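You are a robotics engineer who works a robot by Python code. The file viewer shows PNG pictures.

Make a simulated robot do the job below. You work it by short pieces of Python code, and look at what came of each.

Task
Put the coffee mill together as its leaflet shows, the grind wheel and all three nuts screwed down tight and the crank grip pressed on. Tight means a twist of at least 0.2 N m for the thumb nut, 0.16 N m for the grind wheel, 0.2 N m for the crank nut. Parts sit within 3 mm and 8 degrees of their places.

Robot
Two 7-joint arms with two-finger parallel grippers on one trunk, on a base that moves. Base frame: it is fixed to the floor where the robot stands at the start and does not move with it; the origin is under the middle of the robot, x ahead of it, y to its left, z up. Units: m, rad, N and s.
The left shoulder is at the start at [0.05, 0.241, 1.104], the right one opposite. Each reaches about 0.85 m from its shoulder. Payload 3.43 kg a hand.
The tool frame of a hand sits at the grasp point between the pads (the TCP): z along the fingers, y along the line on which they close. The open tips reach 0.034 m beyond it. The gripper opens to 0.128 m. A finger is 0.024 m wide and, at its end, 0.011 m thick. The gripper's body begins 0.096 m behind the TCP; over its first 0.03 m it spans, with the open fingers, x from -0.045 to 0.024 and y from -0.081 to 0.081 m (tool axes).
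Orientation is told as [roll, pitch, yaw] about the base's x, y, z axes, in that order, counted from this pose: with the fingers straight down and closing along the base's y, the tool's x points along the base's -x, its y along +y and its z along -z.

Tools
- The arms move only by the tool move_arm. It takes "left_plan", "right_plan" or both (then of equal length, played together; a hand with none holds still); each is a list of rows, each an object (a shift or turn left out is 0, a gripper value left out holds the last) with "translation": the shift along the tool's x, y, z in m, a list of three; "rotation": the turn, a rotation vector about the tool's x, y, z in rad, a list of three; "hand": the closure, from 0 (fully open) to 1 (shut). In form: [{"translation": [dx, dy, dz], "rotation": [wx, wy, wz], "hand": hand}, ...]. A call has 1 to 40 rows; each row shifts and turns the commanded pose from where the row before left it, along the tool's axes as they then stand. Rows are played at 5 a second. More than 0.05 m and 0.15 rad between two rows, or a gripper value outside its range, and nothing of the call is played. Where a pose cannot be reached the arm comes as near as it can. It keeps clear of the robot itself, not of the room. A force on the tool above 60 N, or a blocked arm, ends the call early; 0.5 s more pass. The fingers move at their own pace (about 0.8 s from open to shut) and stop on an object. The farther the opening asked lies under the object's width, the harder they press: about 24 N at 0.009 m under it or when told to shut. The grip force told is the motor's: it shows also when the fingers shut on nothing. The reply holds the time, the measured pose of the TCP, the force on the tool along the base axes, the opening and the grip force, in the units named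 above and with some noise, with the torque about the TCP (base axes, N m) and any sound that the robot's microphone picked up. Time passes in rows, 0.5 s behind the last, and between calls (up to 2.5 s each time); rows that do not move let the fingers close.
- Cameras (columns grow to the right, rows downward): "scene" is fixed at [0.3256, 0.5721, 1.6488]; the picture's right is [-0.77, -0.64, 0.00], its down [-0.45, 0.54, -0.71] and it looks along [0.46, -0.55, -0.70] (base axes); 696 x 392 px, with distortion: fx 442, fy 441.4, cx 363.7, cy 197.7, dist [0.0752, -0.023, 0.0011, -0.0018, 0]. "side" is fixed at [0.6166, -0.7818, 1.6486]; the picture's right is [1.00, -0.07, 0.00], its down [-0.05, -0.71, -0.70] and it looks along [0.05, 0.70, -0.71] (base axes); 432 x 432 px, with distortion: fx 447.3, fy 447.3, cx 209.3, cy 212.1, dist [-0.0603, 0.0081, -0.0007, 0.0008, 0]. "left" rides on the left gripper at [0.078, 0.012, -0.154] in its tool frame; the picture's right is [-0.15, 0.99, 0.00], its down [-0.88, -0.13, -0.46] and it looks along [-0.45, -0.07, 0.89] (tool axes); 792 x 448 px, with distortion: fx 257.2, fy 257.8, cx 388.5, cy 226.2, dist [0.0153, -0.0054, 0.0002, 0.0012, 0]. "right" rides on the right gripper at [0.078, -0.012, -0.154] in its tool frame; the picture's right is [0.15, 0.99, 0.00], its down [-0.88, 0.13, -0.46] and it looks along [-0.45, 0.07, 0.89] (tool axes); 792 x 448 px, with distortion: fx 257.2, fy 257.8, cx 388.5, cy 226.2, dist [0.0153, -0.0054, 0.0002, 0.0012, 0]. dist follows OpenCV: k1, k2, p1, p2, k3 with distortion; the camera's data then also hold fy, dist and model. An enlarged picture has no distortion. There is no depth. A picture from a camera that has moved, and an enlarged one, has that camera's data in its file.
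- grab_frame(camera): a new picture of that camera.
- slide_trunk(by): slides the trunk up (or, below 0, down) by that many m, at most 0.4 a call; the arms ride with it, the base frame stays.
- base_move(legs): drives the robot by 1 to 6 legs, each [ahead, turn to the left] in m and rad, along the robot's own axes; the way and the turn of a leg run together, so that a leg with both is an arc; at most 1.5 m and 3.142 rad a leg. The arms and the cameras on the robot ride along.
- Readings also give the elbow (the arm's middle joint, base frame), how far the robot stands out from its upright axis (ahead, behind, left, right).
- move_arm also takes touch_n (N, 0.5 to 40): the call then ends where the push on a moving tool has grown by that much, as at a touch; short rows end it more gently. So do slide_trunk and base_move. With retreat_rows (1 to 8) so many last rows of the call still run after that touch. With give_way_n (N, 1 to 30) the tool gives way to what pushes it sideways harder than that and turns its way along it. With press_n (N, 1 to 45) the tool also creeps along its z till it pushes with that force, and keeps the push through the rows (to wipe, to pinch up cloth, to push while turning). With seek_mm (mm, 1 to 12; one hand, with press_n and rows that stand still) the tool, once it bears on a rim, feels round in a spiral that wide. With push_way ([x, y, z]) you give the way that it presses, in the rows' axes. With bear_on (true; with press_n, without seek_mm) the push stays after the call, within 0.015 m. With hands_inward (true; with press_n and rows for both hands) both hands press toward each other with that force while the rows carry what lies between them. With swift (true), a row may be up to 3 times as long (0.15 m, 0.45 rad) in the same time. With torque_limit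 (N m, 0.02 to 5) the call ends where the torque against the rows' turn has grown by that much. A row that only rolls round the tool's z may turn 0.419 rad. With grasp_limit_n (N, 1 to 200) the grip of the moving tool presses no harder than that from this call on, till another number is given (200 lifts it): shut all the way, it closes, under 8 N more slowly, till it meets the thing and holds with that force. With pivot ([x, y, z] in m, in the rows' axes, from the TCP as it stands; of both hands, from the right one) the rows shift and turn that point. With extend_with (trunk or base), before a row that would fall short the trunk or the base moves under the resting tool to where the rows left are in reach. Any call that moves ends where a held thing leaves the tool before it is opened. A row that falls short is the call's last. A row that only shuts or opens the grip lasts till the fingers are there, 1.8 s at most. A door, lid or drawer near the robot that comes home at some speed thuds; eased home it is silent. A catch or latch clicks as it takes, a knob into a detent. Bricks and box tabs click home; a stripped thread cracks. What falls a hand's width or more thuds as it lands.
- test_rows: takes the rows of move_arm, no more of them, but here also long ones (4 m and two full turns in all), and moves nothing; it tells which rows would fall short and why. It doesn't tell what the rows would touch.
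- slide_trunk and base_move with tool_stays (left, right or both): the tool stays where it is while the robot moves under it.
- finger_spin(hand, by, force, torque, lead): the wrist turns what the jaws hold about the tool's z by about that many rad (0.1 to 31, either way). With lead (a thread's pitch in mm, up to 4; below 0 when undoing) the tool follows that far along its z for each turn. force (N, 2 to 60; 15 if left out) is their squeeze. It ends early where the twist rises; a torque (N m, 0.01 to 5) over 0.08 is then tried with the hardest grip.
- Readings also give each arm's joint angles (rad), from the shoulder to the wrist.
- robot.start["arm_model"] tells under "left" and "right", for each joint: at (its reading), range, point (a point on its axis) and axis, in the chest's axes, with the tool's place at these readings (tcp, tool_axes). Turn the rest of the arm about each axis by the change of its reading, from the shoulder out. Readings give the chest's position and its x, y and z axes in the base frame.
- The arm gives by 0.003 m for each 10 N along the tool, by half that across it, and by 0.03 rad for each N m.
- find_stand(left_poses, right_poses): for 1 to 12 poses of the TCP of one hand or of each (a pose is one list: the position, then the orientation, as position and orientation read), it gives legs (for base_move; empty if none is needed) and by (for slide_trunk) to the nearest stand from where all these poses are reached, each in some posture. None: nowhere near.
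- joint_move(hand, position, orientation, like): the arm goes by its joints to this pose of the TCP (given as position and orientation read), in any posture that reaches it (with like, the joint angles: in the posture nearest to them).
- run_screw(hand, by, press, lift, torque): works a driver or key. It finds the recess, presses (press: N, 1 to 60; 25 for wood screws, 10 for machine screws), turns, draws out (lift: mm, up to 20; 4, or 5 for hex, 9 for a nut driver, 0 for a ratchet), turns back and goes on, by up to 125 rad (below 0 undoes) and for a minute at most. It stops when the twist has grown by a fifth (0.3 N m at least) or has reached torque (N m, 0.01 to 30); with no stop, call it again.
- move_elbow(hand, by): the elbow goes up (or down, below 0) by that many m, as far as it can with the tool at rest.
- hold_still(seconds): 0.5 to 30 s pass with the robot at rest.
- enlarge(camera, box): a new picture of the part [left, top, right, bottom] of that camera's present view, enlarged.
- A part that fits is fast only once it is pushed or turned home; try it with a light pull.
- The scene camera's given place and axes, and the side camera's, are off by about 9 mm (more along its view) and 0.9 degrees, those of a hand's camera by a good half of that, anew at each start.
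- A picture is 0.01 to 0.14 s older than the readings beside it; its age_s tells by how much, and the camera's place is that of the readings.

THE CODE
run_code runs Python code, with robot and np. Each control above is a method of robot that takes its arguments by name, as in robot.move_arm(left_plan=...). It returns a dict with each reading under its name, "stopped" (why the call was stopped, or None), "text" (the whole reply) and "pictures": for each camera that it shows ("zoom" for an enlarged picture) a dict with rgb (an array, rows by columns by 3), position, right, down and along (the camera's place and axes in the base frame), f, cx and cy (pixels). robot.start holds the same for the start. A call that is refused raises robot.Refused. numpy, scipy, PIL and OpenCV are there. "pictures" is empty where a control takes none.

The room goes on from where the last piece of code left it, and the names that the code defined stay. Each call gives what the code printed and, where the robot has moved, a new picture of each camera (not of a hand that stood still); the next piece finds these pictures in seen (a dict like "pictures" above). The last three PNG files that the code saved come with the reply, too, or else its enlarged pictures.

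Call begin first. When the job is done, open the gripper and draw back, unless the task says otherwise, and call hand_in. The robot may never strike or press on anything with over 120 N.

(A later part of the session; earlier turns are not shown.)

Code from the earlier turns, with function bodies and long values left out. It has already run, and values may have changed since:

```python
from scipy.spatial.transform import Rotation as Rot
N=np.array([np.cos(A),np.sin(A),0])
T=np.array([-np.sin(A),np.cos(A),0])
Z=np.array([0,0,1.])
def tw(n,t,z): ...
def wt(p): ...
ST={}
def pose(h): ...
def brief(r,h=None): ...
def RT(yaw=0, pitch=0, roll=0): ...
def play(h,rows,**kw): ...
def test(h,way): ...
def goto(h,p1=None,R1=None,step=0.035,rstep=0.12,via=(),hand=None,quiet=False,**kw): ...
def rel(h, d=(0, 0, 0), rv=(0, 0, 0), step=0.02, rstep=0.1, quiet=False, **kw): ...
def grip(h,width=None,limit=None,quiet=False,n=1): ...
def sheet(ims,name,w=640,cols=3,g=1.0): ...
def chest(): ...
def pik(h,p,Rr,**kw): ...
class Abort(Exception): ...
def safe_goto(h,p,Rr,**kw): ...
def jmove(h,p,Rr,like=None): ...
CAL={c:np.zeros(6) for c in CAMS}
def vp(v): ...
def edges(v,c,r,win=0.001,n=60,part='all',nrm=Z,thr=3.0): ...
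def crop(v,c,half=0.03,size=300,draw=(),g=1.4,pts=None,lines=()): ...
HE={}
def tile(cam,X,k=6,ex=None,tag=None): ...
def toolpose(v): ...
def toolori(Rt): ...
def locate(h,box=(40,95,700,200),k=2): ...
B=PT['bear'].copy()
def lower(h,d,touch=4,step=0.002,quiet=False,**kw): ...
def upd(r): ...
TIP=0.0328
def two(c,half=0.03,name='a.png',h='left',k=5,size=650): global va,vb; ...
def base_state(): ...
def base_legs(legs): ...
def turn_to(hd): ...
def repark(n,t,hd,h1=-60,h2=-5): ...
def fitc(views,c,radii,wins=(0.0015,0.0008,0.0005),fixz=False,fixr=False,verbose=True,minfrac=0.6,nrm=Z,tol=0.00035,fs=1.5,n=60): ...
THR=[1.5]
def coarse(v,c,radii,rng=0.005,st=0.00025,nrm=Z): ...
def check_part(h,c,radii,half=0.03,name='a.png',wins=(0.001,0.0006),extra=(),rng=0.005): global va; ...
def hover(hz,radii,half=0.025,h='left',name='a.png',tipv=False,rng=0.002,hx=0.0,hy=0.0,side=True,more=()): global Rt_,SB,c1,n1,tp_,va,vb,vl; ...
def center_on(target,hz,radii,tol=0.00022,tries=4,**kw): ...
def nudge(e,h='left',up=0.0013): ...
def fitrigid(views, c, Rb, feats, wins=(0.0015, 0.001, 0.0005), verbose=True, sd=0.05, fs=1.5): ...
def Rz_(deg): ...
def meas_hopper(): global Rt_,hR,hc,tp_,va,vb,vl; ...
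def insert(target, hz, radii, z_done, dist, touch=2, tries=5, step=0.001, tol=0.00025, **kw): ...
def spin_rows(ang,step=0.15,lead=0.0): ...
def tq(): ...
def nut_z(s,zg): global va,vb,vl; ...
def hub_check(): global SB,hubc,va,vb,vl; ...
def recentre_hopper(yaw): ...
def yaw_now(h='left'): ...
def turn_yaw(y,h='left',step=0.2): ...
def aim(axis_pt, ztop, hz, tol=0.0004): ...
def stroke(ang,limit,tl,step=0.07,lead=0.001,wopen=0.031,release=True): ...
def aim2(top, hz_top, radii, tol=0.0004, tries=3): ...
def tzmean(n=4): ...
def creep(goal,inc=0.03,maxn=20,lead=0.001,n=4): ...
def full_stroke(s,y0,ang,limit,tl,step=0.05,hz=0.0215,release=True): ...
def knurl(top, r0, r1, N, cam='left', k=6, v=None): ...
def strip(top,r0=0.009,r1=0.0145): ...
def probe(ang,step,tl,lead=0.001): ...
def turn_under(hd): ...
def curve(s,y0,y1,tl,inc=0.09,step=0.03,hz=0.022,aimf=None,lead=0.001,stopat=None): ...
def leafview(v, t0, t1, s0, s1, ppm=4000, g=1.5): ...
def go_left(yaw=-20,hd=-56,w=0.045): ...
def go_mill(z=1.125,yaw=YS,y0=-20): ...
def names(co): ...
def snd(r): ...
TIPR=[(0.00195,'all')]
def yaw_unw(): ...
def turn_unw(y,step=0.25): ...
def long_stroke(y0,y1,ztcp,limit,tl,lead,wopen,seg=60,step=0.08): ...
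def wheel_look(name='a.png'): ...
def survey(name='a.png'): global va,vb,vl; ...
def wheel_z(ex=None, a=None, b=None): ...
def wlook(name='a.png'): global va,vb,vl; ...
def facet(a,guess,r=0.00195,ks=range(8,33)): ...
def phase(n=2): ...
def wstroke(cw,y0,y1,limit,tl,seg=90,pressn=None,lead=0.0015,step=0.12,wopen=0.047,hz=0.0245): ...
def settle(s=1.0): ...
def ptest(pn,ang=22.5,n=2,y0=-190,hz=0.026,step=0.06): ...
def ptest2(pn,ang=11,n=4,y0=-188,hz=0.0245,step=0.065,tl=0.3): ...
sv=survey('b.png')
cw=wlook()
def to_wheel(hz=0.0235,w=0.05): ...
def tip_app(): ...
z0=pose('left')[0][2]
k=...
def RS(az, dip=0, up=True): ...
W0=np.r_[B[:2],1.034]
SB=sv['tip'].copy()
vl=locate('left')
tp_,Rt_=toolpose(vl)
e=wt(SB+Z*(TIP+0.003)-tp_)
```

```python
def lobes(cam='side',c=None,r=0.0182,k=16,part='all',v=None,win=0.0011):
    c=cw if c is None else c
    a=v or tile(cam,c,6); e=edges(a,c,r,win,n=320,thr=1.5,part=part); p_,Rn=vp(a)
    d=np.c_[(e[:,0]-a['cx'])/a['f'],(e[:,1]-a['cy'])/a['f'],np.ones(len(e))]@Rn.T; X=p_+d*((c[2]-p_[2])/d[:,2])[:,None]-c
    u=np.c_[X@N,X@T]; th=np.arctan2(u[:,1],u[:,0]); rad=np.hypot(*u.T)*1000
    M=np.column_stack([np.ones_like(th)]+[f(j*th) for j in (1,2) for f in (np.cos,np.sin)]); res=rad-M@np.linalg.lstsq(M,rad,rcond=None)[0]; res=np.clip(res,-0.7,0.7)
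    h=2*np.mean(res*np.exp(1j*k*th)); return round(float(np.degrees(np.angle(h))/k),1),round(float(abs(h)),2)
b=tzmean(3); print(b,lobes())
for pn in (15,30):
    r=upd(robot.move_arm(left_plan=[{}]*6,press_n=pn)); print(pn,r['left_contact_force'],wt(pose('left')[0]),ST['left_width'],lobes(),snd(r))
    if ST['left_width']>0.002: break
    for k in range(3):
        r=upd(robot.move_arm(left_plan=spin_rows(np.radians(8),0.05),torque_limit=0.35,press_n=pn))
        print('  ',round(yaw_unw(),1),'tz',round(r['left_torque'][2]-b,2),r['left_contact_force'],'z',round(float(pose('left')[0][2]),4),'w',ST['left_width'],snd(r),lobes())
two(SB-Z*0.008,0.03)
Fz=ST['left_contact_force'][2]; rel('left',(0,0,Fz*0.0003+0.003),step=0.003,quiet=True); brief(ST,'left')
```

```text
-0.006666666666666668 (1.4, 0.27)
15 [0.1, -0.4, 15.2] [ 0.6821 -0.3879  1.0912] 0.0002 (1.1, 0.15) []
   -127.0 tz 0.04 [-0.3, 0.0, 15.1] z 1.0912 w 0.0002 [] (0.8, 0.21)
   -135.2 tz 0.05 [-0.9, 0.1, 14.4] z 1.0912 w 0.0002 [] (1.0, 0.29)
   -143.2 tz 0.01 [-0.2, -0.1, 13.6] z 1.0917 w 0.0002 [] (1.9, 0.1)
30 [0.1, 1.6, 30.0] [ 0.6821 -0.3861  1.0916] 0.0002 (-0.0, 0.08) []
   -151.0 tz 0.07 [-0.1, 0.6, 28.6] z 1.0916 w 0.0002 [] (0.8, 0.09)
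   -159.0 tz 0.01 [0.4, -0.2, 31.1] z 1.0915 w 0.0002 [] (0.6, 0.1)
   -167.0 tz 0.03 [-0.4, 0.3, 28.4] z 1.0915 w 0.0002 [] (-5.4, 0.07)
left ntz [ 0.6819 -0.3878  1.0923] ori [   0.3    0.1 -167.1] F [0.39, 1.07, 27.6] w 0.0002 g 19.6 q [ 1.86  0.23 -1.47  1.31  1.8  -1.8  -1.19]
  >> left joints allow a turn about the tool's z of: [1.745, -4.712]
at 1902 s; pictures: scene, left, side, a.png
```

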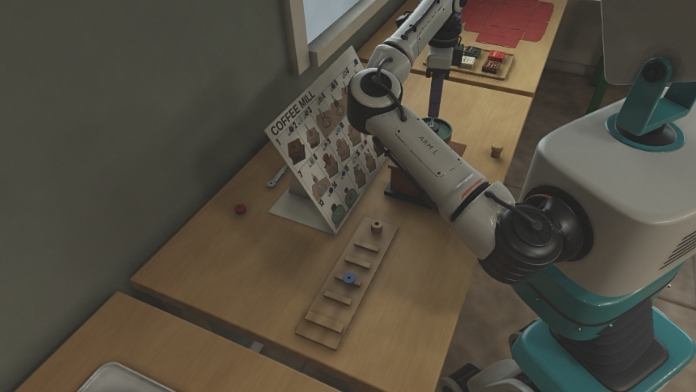

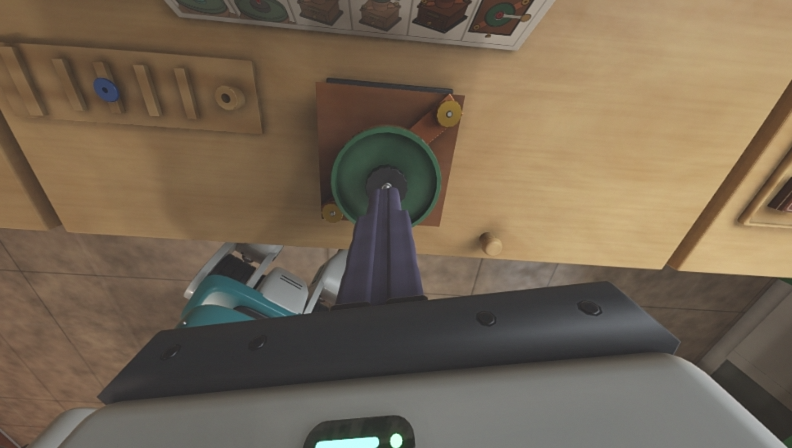

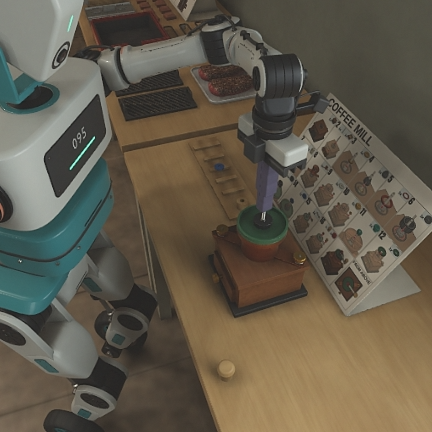

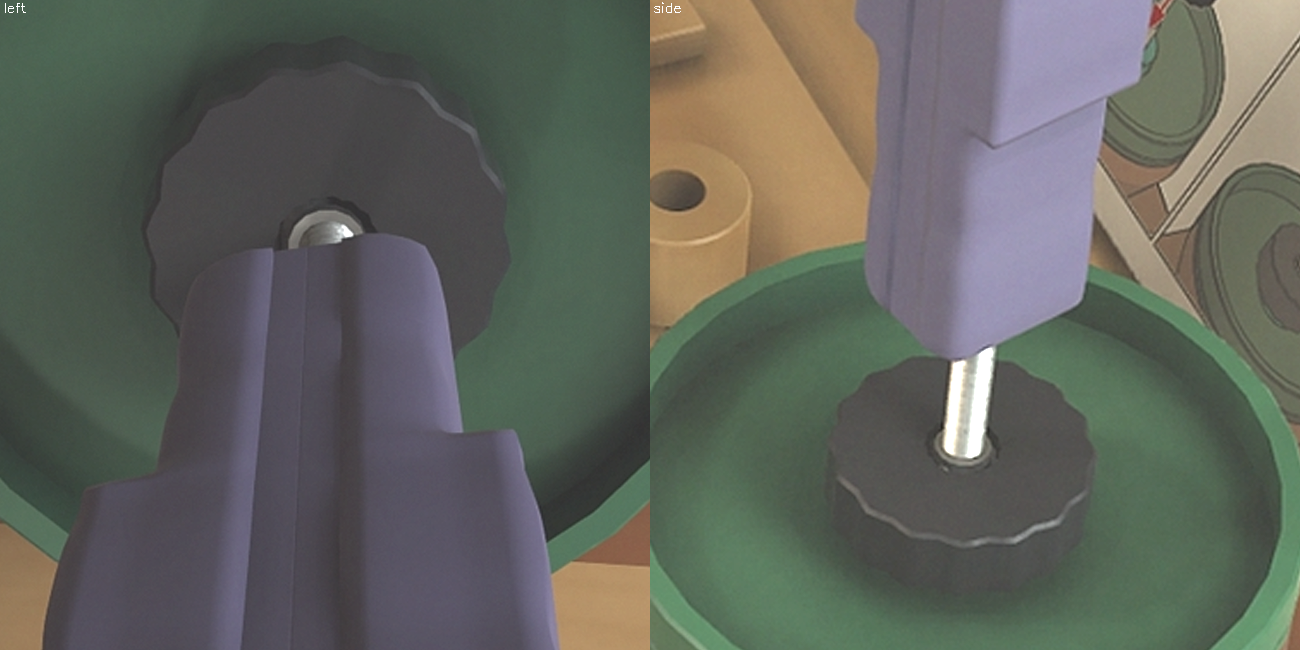

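```python
rel('left',(0,0,0.03),step=0.008,quiet=True); turn_unw(-119); settle(0.5); brief(ST,'left')
def side_pose(az,back=0.0,dip=15,z=1.0314,s=0.020,c=None):
    Rr=RS(az,dip); c=cw if c is None else c
    return np.r_[c[:2],z]-Rr[:,2]*(s+back),Rr
pre=side_pose(70,0.075); print(wt(pre[0]))
p0,R0_=pose('right')
for via in ([(tw(0.15,-0.80,1.10),RT(-50)),(tw(0.38,-0.75,1.12),RS(30,50)),(tw(0.58,-0.60,1.11),RS(60,20))],
            [(tw(0.15,-0.80,1.10),RT(-150)),(tw(0.38,-0.75,1.12),RS(30,50)),(tw(0.58,-0.60,1.11),RS(60,20))]):
    print(test('right',via+[pre])['text'][:400])
print(toolori(R0_),toolori(RS(60,89.9)))
```

```text
left ntz [ 0.6826 -0.3872  1.1166] ori [   0.2    0.1 -119.1] F [0.2, -0.2, -0.23] w 0.0002 g 18.9 q [ 1.98  0.21 -1.58  1.26  1.93 -1.77 -0.4 ]
[ 0.6521 -0.474   1.056 ]
right hand would fall short: row 17 (row 17: joint 1, 2 at its end (1 is at the shoulder); short by 0.039 m and 0.052 rad; another posture of the arm reaches the last pose; with extend_with the robot looks for a place from which the rows are in reach)
every row is in reach
[  -0.17    0.   -103.87] [   0.     0.1 -120. ]
at 1906 s; pictures: scene, left, side
```

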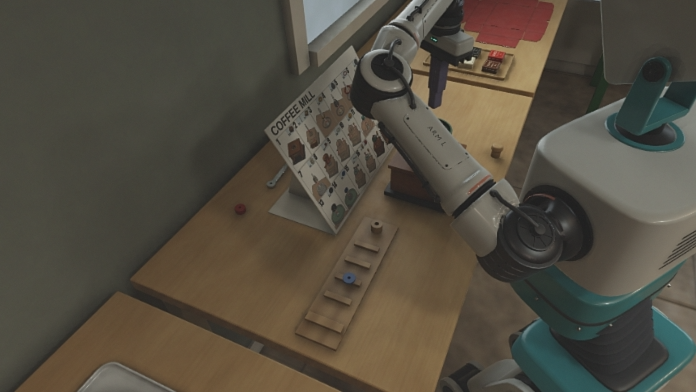

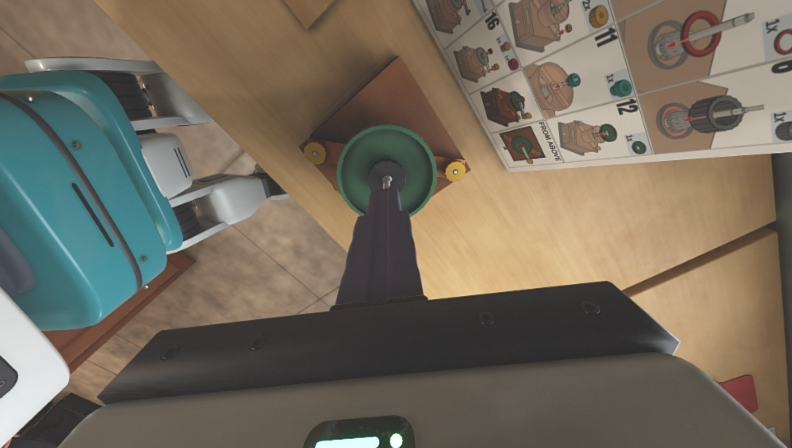

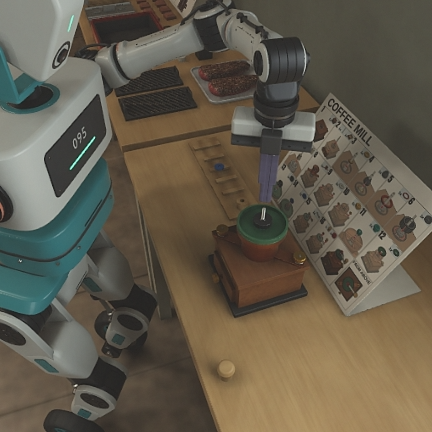

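```python
safe_goto('right',pre[0],pre[1],via=via,hand=1-0.052/0.128,step=0.03,rstep=0.1); settle(1.0)
print(wt(np.array(ST['right_elbow']))); brief(ST,'left')
vr=locate('right'); tpr,Rr_=toolpose(vr); print(vr['n'],wt(tpr),wt(pose('right')[0]),np.degrees(Rot.from_matrix(Rr_@pre[1].T).as_rotvec()))
g=side_pose(70)
print(test('right',[g])['text'][:300])
a=tile('right',cw,4,vr['ex'])
sheet([crop(a,cw,0.05,700,g=1.8,draw=[(cw,0.0182),(SB,0.002)]),crop(tile('side',cw,3),cw,0.12,700,g=1.6)],'a.png',w=700)
```

```text
right ntz [ 0.6342 -0.5071  1.0711] ori [   0.7   73.9 -112.2] F [-0.6, -0.4, 0.3] w 0.0521 g 0.1 q [-1.18  2.55  0.73  1.26  0.37  1.28 -1.96]
  >> right hand out of reach, approached as far as the arm can: row 2 (row 2: joint 1, 2 at its end (1 is at the shoulder); short by 0.017 m and 0.017 rad) | right joints allow a turn about the tool's z of: [4.887, -1.047]
!! off by [-0.0179 -0.0331  0.0151]
[ 0.2762 -0.6435  1.2552]
left ntz [ 0.6834 -0.3876  1.1172] ori [   0.1    0.1 -119.2] F [0.07, -0.17, 0.25] w 0.0002 g 18.3 q [ 1.98  0.21 -1.58  1.26  1.93 -1.76 -0.4 ]
172 [ 0.6343 -0.5068  1.0716] [ 0.6343 -0.507   1.0711] [-1.0903 -0.0518 -2.8299]
right hand would fall short: row 1, 2 (row 1: joint 1, 2 at its end (1 is at the shoulder); short by 0.049 m and 0.035 rad; another posture of the arm reaches the last pose; with extend_with the robot looks for a place from which the rows are in reach)
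at 1916 s; pictures: scene, right, side, a.png
```

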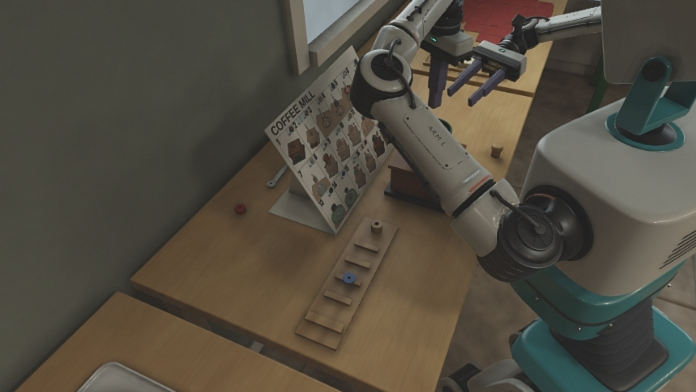

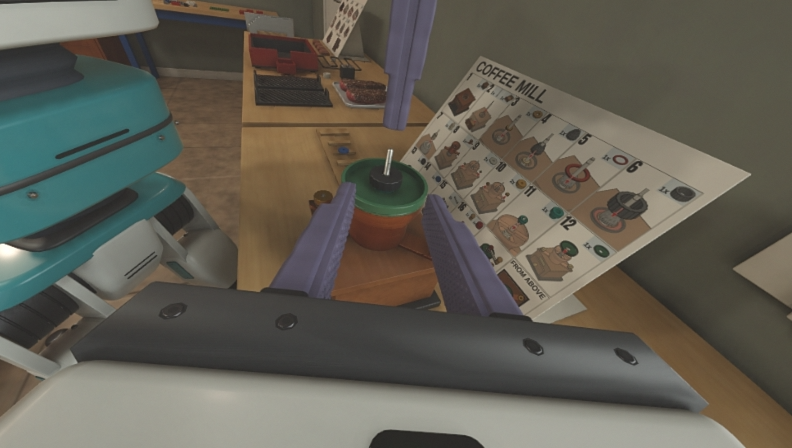

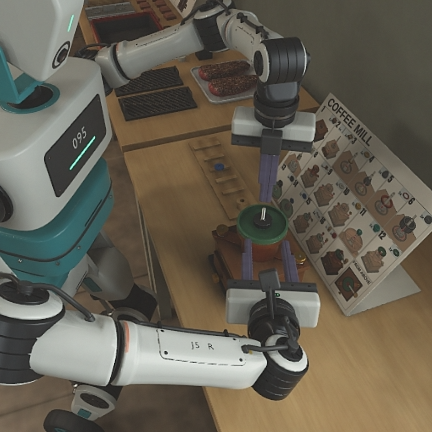

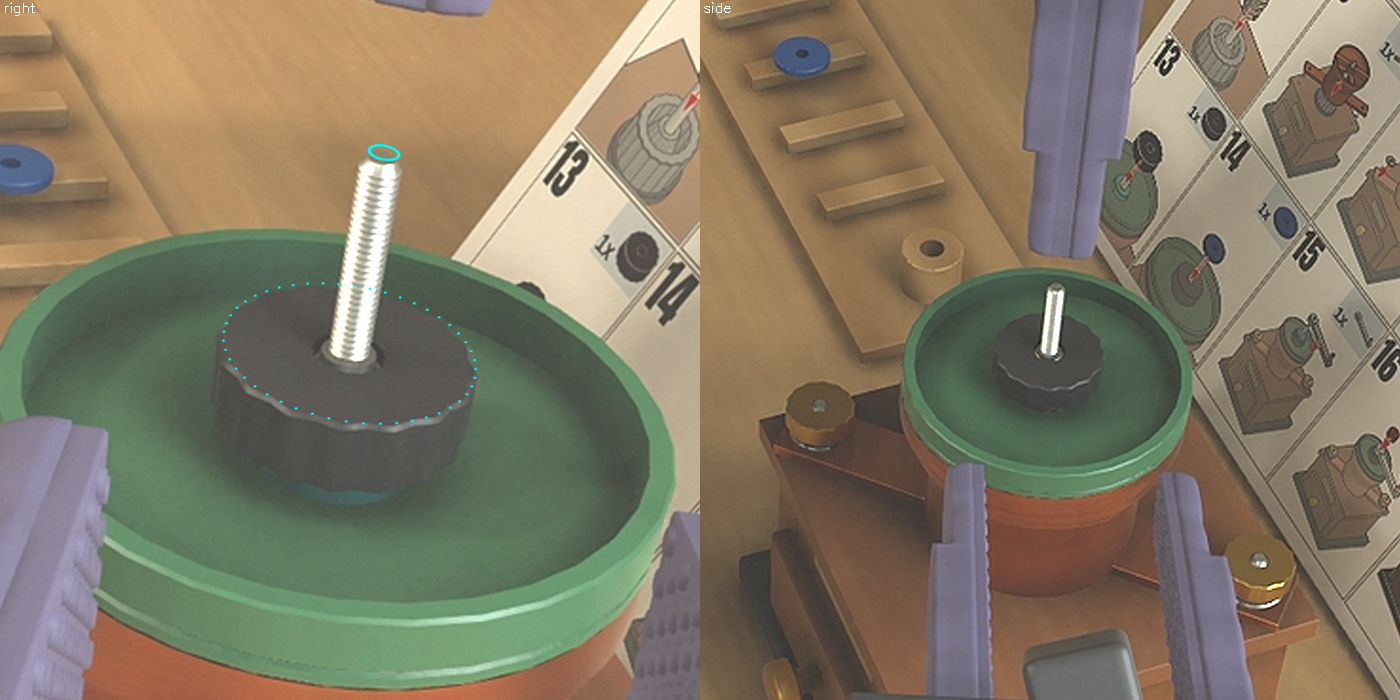

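```python
Pf,Rf=tw(0.42,-0.78,1.15),RS(35,30)
safe_goto('right',Pf,Rf,via=[(tw(0.58,-0.62,1.12),RS(60,20))],step=0.03,rstep=0.1)
pik('right',Pf,Rf,seeds=[[1.14,0.66,-1.21,1.54,-0.62,0.88,-1.33],[1.5,0.9,-1.7,1.54,-0.3,0.88,-1.33],[1.5,1.2,-1.7,1.54,0.3,0.88,-1.8]])
```

```text
right ntz [ 0.4187 -0.7785  1.1525] ori [  -0.4   59.9 -145.6] F [-0.9, 0.2, 0.3] w 0.0521 g 0.1 q [-0.53  2.05  0.26  1.08 -0.01  1.5  -1.61]
  >> right joints allow a turn about the tool's z of: [5.061, -1.571]
!! off by [-0.0013  0.0015  0.0025]
  m0.35 [ 1.55  1.29 -1.16  1.07 -0.73  1.66 -1.22] elbow [ 0.08 -0.67  1.17] wrist [ 0.25 -0.9   1.27]
at 1920 s; pictures: scene, right, side
```

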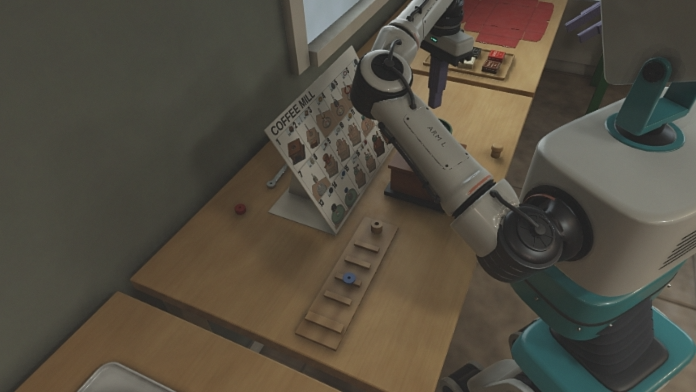

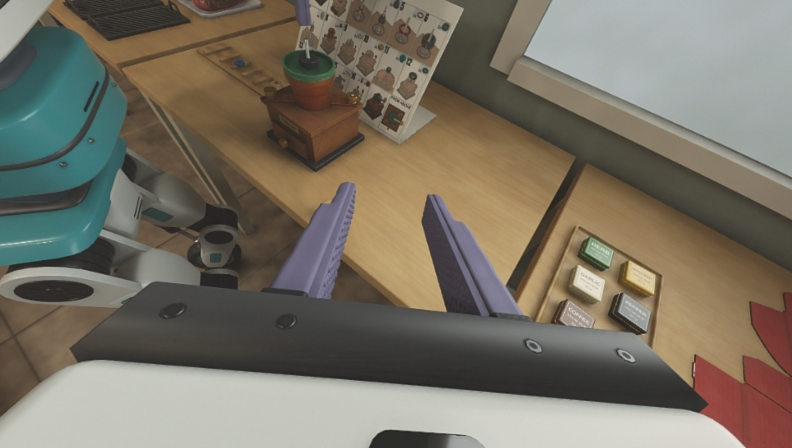

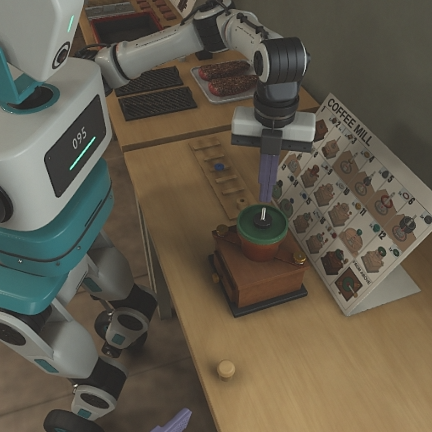

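```python
jmove('right',Pf,Rf,like=[1.55,1.29,-1.16,1.07,-0.73,1.66,-1.22])
if ST['right_joint angles'][0]>0.5:
    safe_goto('right',pre[0],pre[1],via=[(tw(0.58,-0.62,1.12),RS(60,20))],step=0.03,rstep=0.1); settle(1.0)
    print(wt(np.array(ST['right_elbow']))); brief(ST,'left')
    vr=locate('right'); tpr,Rr_=toolpose(vr); print(vr['n'],wt(tpr),wt(pose('right')[0]),np.degrees(Rot.from_matrix(Rr_@pre[1].T).as_rotvec()))
    print(test('right',[side_pose(70),side_pose(85),side_pose(40)])['text'][:300])
```

```text
right ntz [ 0.4201 -0.7796  1.1496] ori [   0.    59.8 -145.2] F [0.0, -0.7, -0.1] w 0.0521 g 0.0 q [ 1.44  1.28 -1.    1.08 -0.78  1.67 -1.21]
right ntz [ 0.6518 -0.4713  1.0572] ori [   0.3   74.9 -109.7] F [-0.2, 1.1, 0.6] w 0.0521 g 0.1 q [ 1.2   0.61 -1.06  1.24 -0.69  1.36 -1.34]
  >> right joints allow a turn about the tool's z of: [5.061, -1.745]
[ 0.2748 -0.6469  1.0742]
left ntz [ 0.6834 -0.3876  1.1172] ori [   0.1    0.1 -119.2] F [-0.11, -0.04, 0.09] w 0.0002 g 19.3 q [ 2.    0.21 -1.59  1.25  1.94 -1.76 -0.4 ]
174 [ 0.6516 -0.4723  1.0581] [ 0.6517 -0.4716  1.0575] [ 0.0992 -0.0895 -0.0621]
every row is in reach
at 1930 s; pictures: scene, right, side, 3100_zoom.png, 3101_zoom.png
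```

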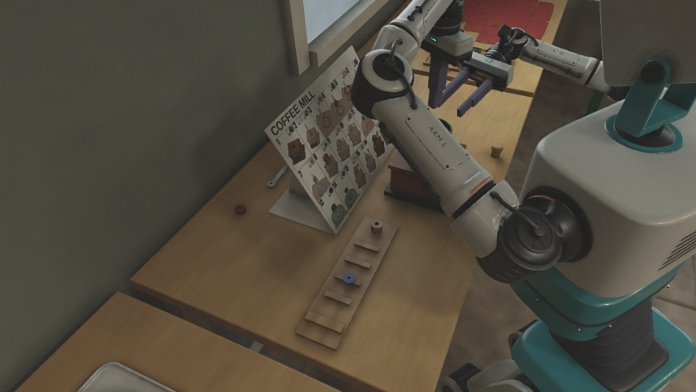

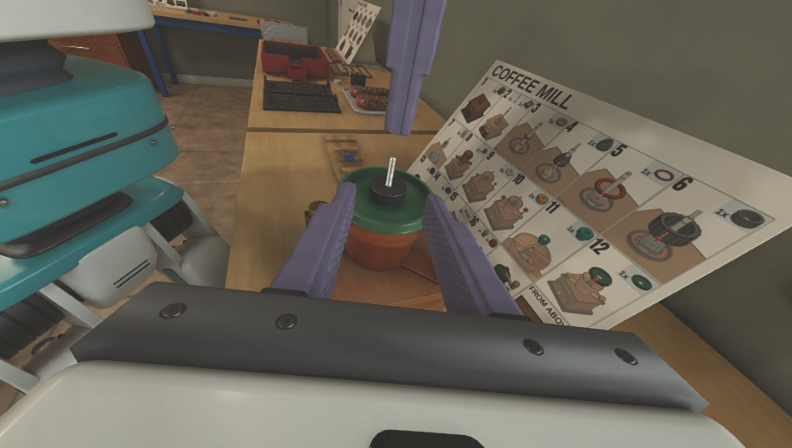

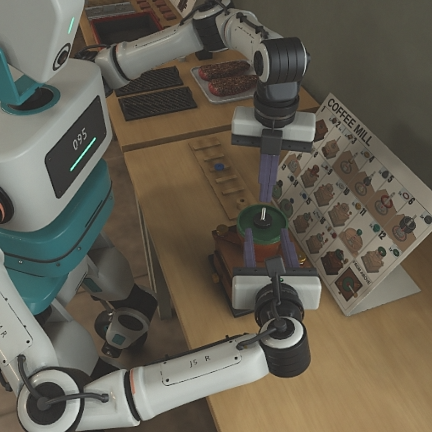

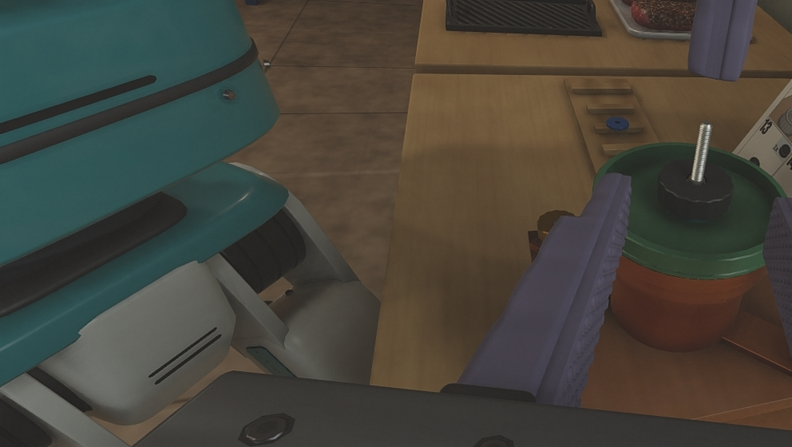

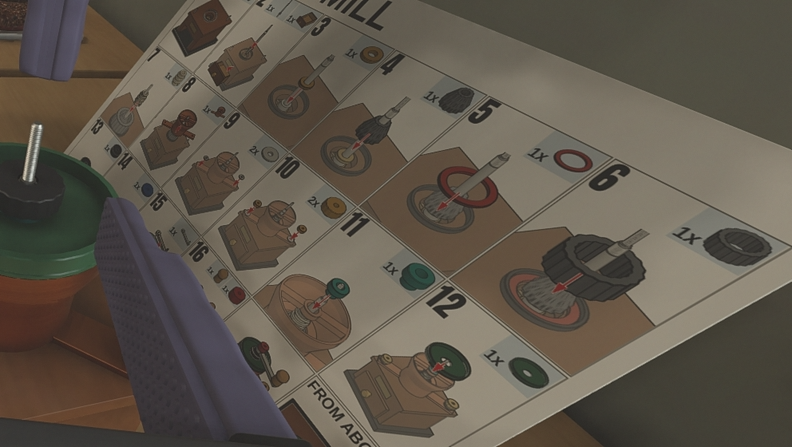

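```python
def aimR(az,tol=0.0005,back=0.0,tries=3,**kw):
    P_,Rr=side_pose(az,back,**kw)
    for i in range(tries):
        vr=locate('right'); tpr,Rr_=toolpose(vr); e=P_-tpr
        if vr['n']<20: raise Abort('leaflet')
        if np.linalg.norm(e)<tol*1.6: break
        if np.linalg.norm(e)>0.006: raise Abort('aimR %s'%e)
        p,Rc=pose('right'); u=-Rc[:,2]*0.0013
        upd(robot.move_arm(right_plan=[{'translation':(Rc.T@(e+u)).tolist(),'rotation':Rot.from_matrix(Rr_.T@Rr).as_rotvec().tolist()},{},{'translation':(Rc.T@-u).tolist()},{},{}])); settle(0.5)
    return np.round(wt(e)*1000,2)
vr=locate('right'); a=tile('right',cw,6,vr['ex']); b=tile('side',cw,6); c_,g_=wheel_z(a=a,b=b); print(wt(c_),g_,lobes(v=a),lobes(v=b),lobes(v=a,part='near'))
cw=tw(0.6831,-0.3877,1.0285)
az0=79.5
safe_goto('right',*side_pose(az0,0.06),step=0.01,quiet=True); settle(0.6); print(aimR(az0,back=0.06))
p,Rc=pose('right'); r=goto('right',p+Rc[:,2]*0.06,Rc,step=0.004,touch_n=3); settle(0.6)
if not r['stopped']: print(aimR(az0))
a=tile('right',cw,5); b=tile('side',cw,5); c=tile('left',cw,4)
sheet([crop(a,cw,0.045,600,g=1.8),crop(b,cw,0.06,600,g=1.8),crop(c,cw,0.06,600,g=1.8)],'a.png',w=600)
print(test('left',[(SB+Z*(TIP-0.015),RT(-119))])['text'])
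print(test('left',[(SB+Z*(TIP-0.028),RT(-119))])['text'])
```

```text
[ 0.6838 -0.3864  1.0271] 2 (4.5, 0.11) (-1.4, 0.34) (9.2, 0.27)
[ 0.15  0.09 -0.56]
right ntz [ 0.6793 -0.4074  1.0361] ori [  -0.3   74.7 -100.7] F [0.4, -0.3, 0.7] w 0.0521 g 0.0 q [ 1.24  0.38 -1.14  1.06 -0.7   1.44 -1.42]
  >> right joints allow a turn about the tool's z of: [5.061, -1.745]
[ 0.   -0.07 -0.07]
every row is in reach
every row is in reach
at 1940 s; pictures: scene, right, side, a.png
```

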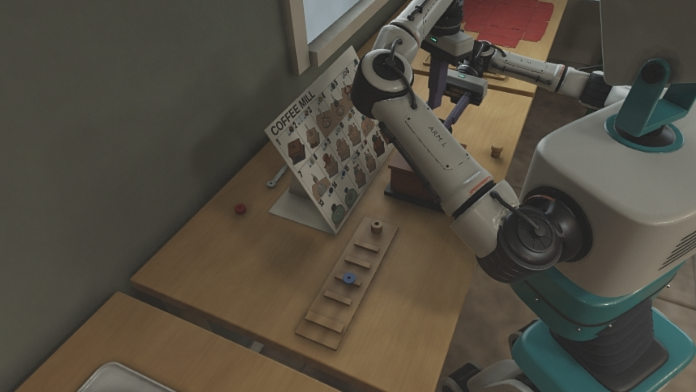

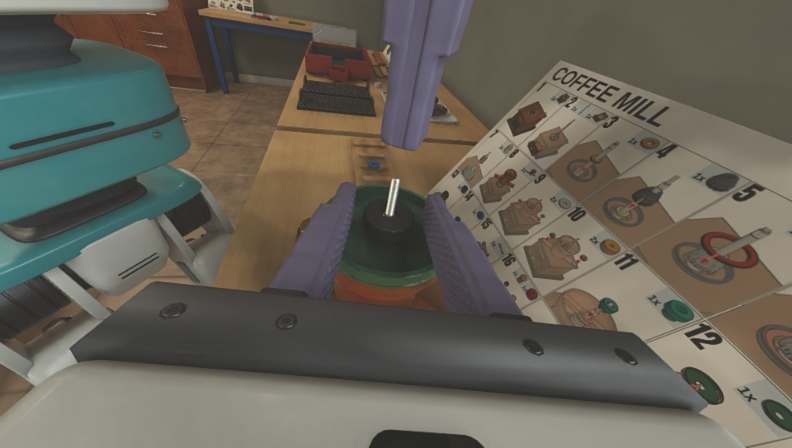

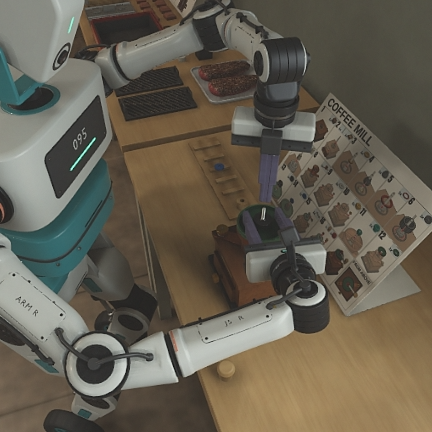

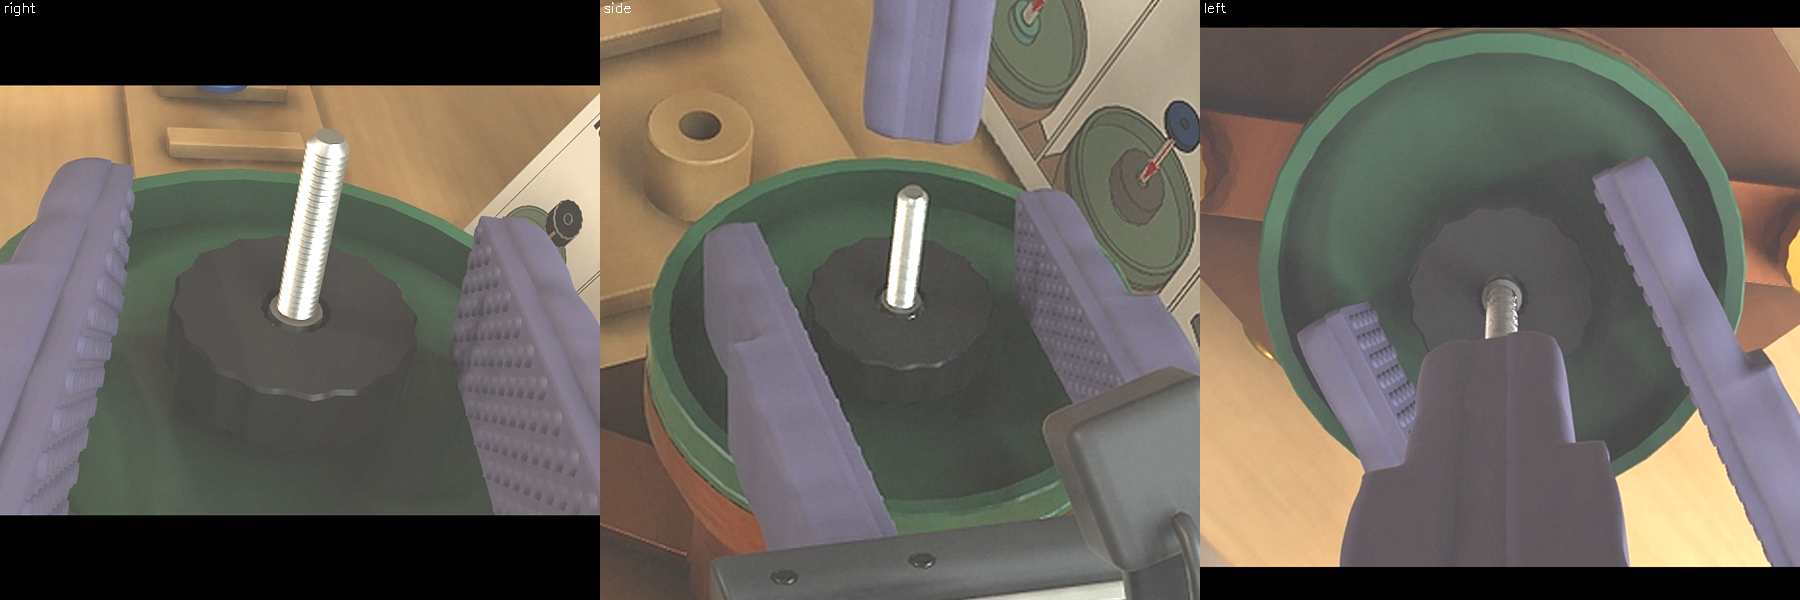

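```python
def az_now():
    z_=wt(pose('right')[1][:,2]); return float(np.degrees(np.arctan2(z_[1],z_[0])))
def swing_rows(deg,step=0.04,c=None):
    # turn the right tool about the upright through c; deg>0 is clockwise from above
    p,Rc=pose('right'); c=np.r_[(AXR if c is None else c)[:2],p[2]]; n=int(np.ceil(abs(np.radians(deg))/step)); Q=Rot.from_rotvec(-Z*np.radians(deg)/n).as_matrix()
    return [{'translation':(Rc.T@(Q@(p-c)+c-p)).tolist(),'rotation':(Rc.T@(-Z*np.radians(deg)/n)).tolist()}]*n
def axR(s=0.020):
    p,Rc=pose('right'); return p+Rc[:,2]*s
def tq(r=None):
    r=r or ST; p=np.array(r['right_position']); F=np.array(r['right_contact_force'])
    return float(r['right_torque'][2]+np.cross(p-AXR,F)[2]),float(-r['left_torque'][2])
def tqm(n=4): return np.mean([tq(settle(0.5)) for i in range(n)],0)
AXR=axR()
turn_unw(-112); grip('left',0.014,quiet=True); settle(0.5)
vl=locate('left'); e=wt(SB+Z*(TIP+0.004)-toolpose(vl)[0]); rel('left',e,step=0.005,touch_n=3,quiet=True); settle(0.6); print(aim(np.r_[cw[:2],0],SB[2],TIP+0.004))
lower('left',0.019,touch=3,step=0.003,quiet=True); settle(0.5); bias=tqm(); print('bias',bias)
grip('left',None,limit=40,n=2); grip('right',None,limit=40,n=2)
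print(tqm(2)-bias,ST['right_mean force'],ST['left_mean force'])
for k in range(3):
    r=upd(robot.move_arm(right_plan=swing_rows(7.5,0.035),torque_limit=0.3)); print(round(az_now(),1),np.round(np.array(tq(r))-bias,3),r['right_contact_force'],r['left_contact_force'],snd(r))
    if r['stopped']: break
a=tile('right',cw,5); b=tile('side',cw,5); c=tile('left',cw,4)
sheet([crop(a,cw,0.045,600,g=1.8),crop(b,cw,0.06,600,g=1.8),crop(c,cw,0.06,600,g=1.8)],'a.png',w=600)
```

```text
(array([0.0001, 0.0003, 0.    ]), 61)
   went down 16.7 of 19.0 mm
bias [ 0.0043 -0.0075]
left ntz [ 0.6829 -0.3881  1.0785] ori [   0.     0.2 -111.7] F [-0.14, 0.37, -0.13] w 0.0046 g 23.7 q [ 1.93  0.24 -1.62  1.33  1.9  -1.69 -0.24]
  >> left joints allow a turn about the tool's z of: [2.793, -3.665]
right ntz [ 0.679  -0.4063  1.0361] ori [  1.1  74.8 -99.7] F [0.61, 0.03, 0.21] w 0.0345 g 23.8 q [ 1.23  0.39 -1.13  1.09 -0.71  1.42 -1.42]
  >> right joints allow a turn about the tool's z of: [5.061, -1.745]
[-0.0191  0.0125] [1.02, 0.23, -0.04] [-1.01, -0.22, 0.18]
71.7 [0.067 0.048] [0.6, -0.3, -0.3] [-0.9, 0.9, 0.7] []
64.4 [ 0.019 -0.032] [1.2, -0.3, 1.5] [-0.8, -0.2, 0.1] []
56.9 [0.013 0.048] [-0.5, 0.9, 0.1] [-0.8, -0.2, -0.1] []
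at 1955 s; pictures: scene, right, left, side, a.png
```

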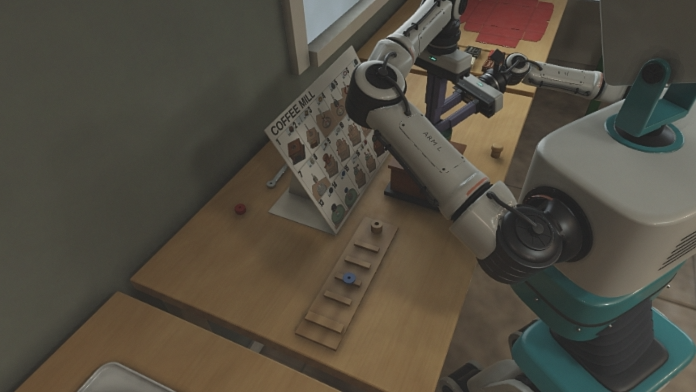

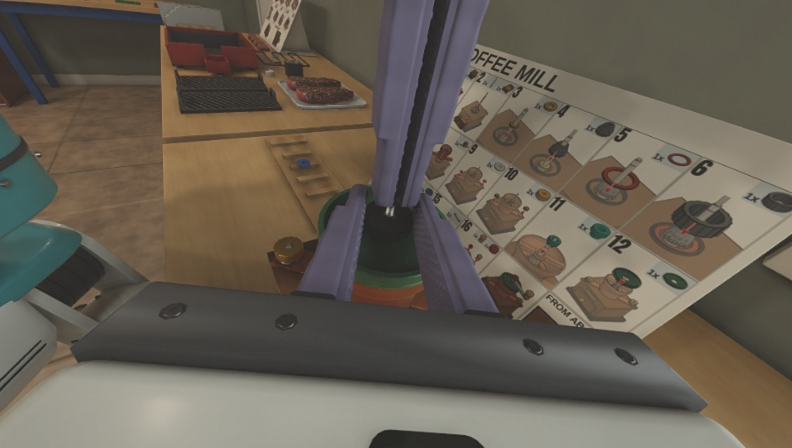

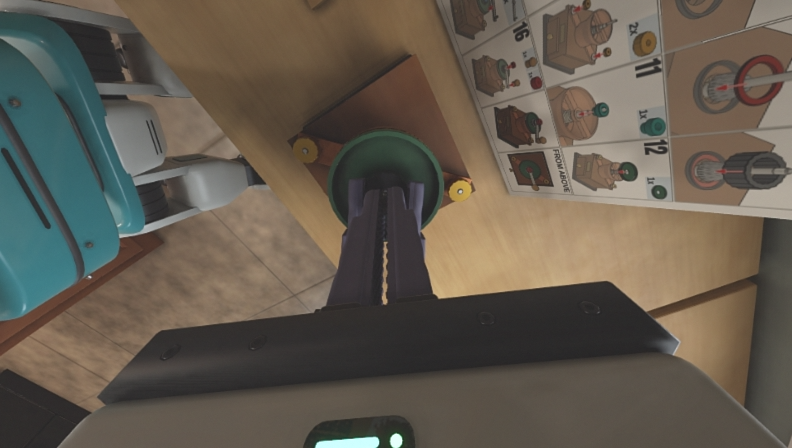

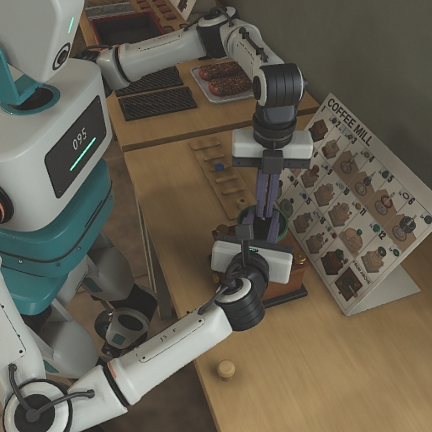

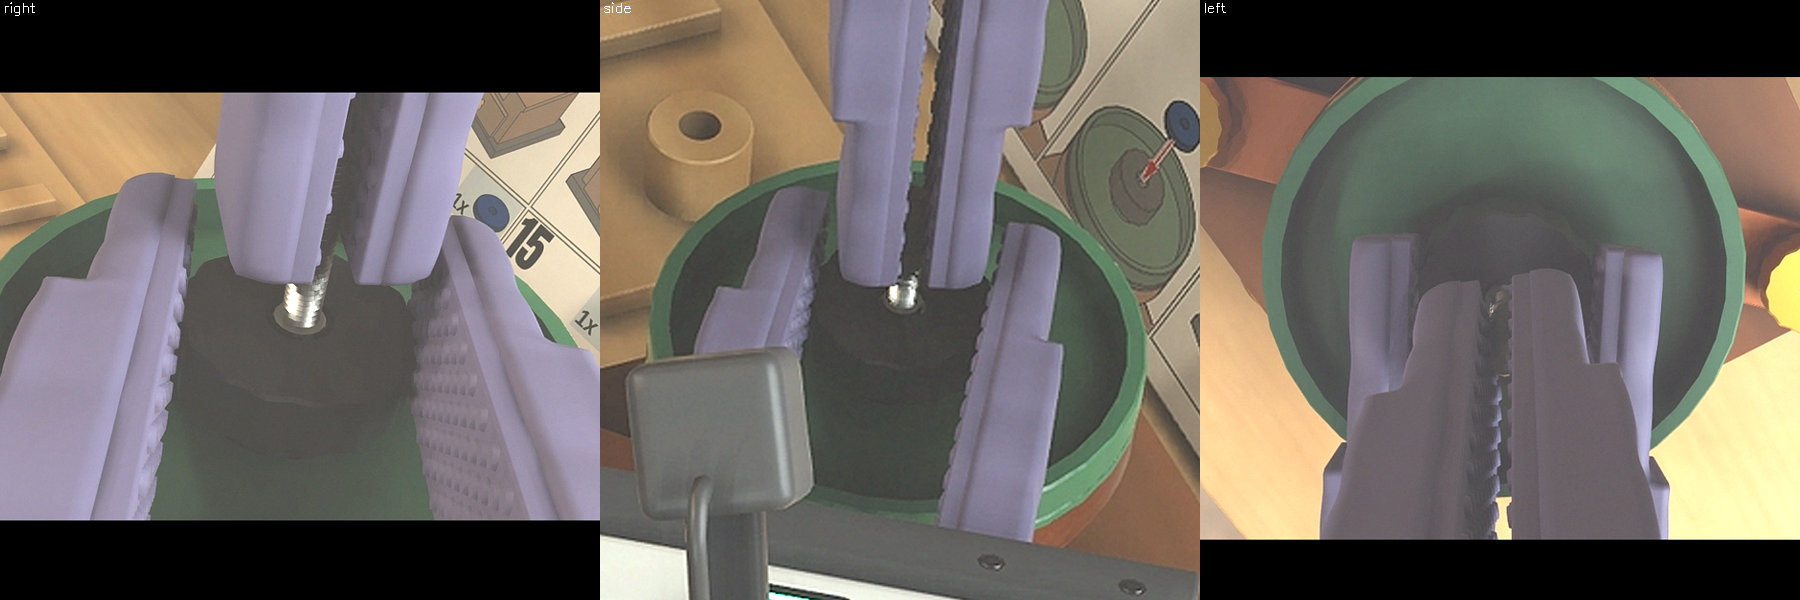

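```python
grip('right',0.046,n=1,quiet=True); grip('left',0.012,n=1,quiet=True)
rel('left',(0,0,0.019),step=0.004,quiet=True)
play('right',swing_rows(-(82-az_now()),0.08)); settle(0.6)
def shoulder(cam,r=0.0039,n=2,verbose=False,ex=None):
    hs=[]
    for i in range(n):
        a=tile(cam,cw,6,ex); g=np.r_[cw[:2],1.0290]
        th_=THR[0]; THR[0]=1.0
        cc,rr,_=fitc([a],coarse(a,g,[(r,'near')],0.0015),[(r,'near')],wins=(0.0005,0.0003),fixz=True,fixr=True,minfrac=0.3,verbose=verbose); THR[0]=th_
        e=edges(a,cc,r,0.00025,n=320,thr=1.0,part='near'); p_,Rn=vp(a)
        d=np.c_[(e[:,0]-a['cx'])/a['f'],(e[:,1]-a['cy'])/a['f'],np.ones(len(e))]@Rn.T; X=p_+d*((cc[2]-p_[2])/d[:,2])[:,None]-cc
        u=np.c_[X@N,X@T]; th=np.arctan2(u[:,1],u[:,0]); rad=np.hypot(*u.T)*1000
        M=np.column_stack([np.ones_like(th)]+[f(j*th) for j in (1,2,3) for f in (np.cos,np.sin)]); res=np.clip(rad-M@np.linalg.lstsq(M,rad,rcond=None)[0],-0.08,0.08)
        hs.append(2*np.mean(res*np.exp(16j*th)))
    h=np.mean(hs); return (round(float(np.degrees(np.angle(h))/16),1),round(float(abs(h)),3)),a,cc
for r_ in (0.0039,0.0042):
    o,a,cc=shoulder('right',r_,verbose=True); print(r_,o)
print(phase(3))
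sheet([crop(a,cc,0.008,700,g=2.2,draw=[(cc,0.0042)]),crop(a,cc,0.008,700,g=2.2)],'a.png',w=700)
```

```text
[ 0.6826 -0.3894  1.029 ] r [3.9] good 1 / 1 [0.52]
[ 0.6826 -0.3895  1.029 ] r [3.9] good 1 / 1 [0.55]
0.0039 (-8.3, 0.029)
[ 0.6824 -0.3894  1.029 ] r [4.2] good 1 / 1 [0.64]
[ 0.6824 -0.3893  1.029 ] r [4.2] good 1 / 1 [0.67]
0.0042 (-9.0, 0.029)
(-4.4, 0.0042)
at 1962 s; pictures: scene, right, left, side, a.png
```

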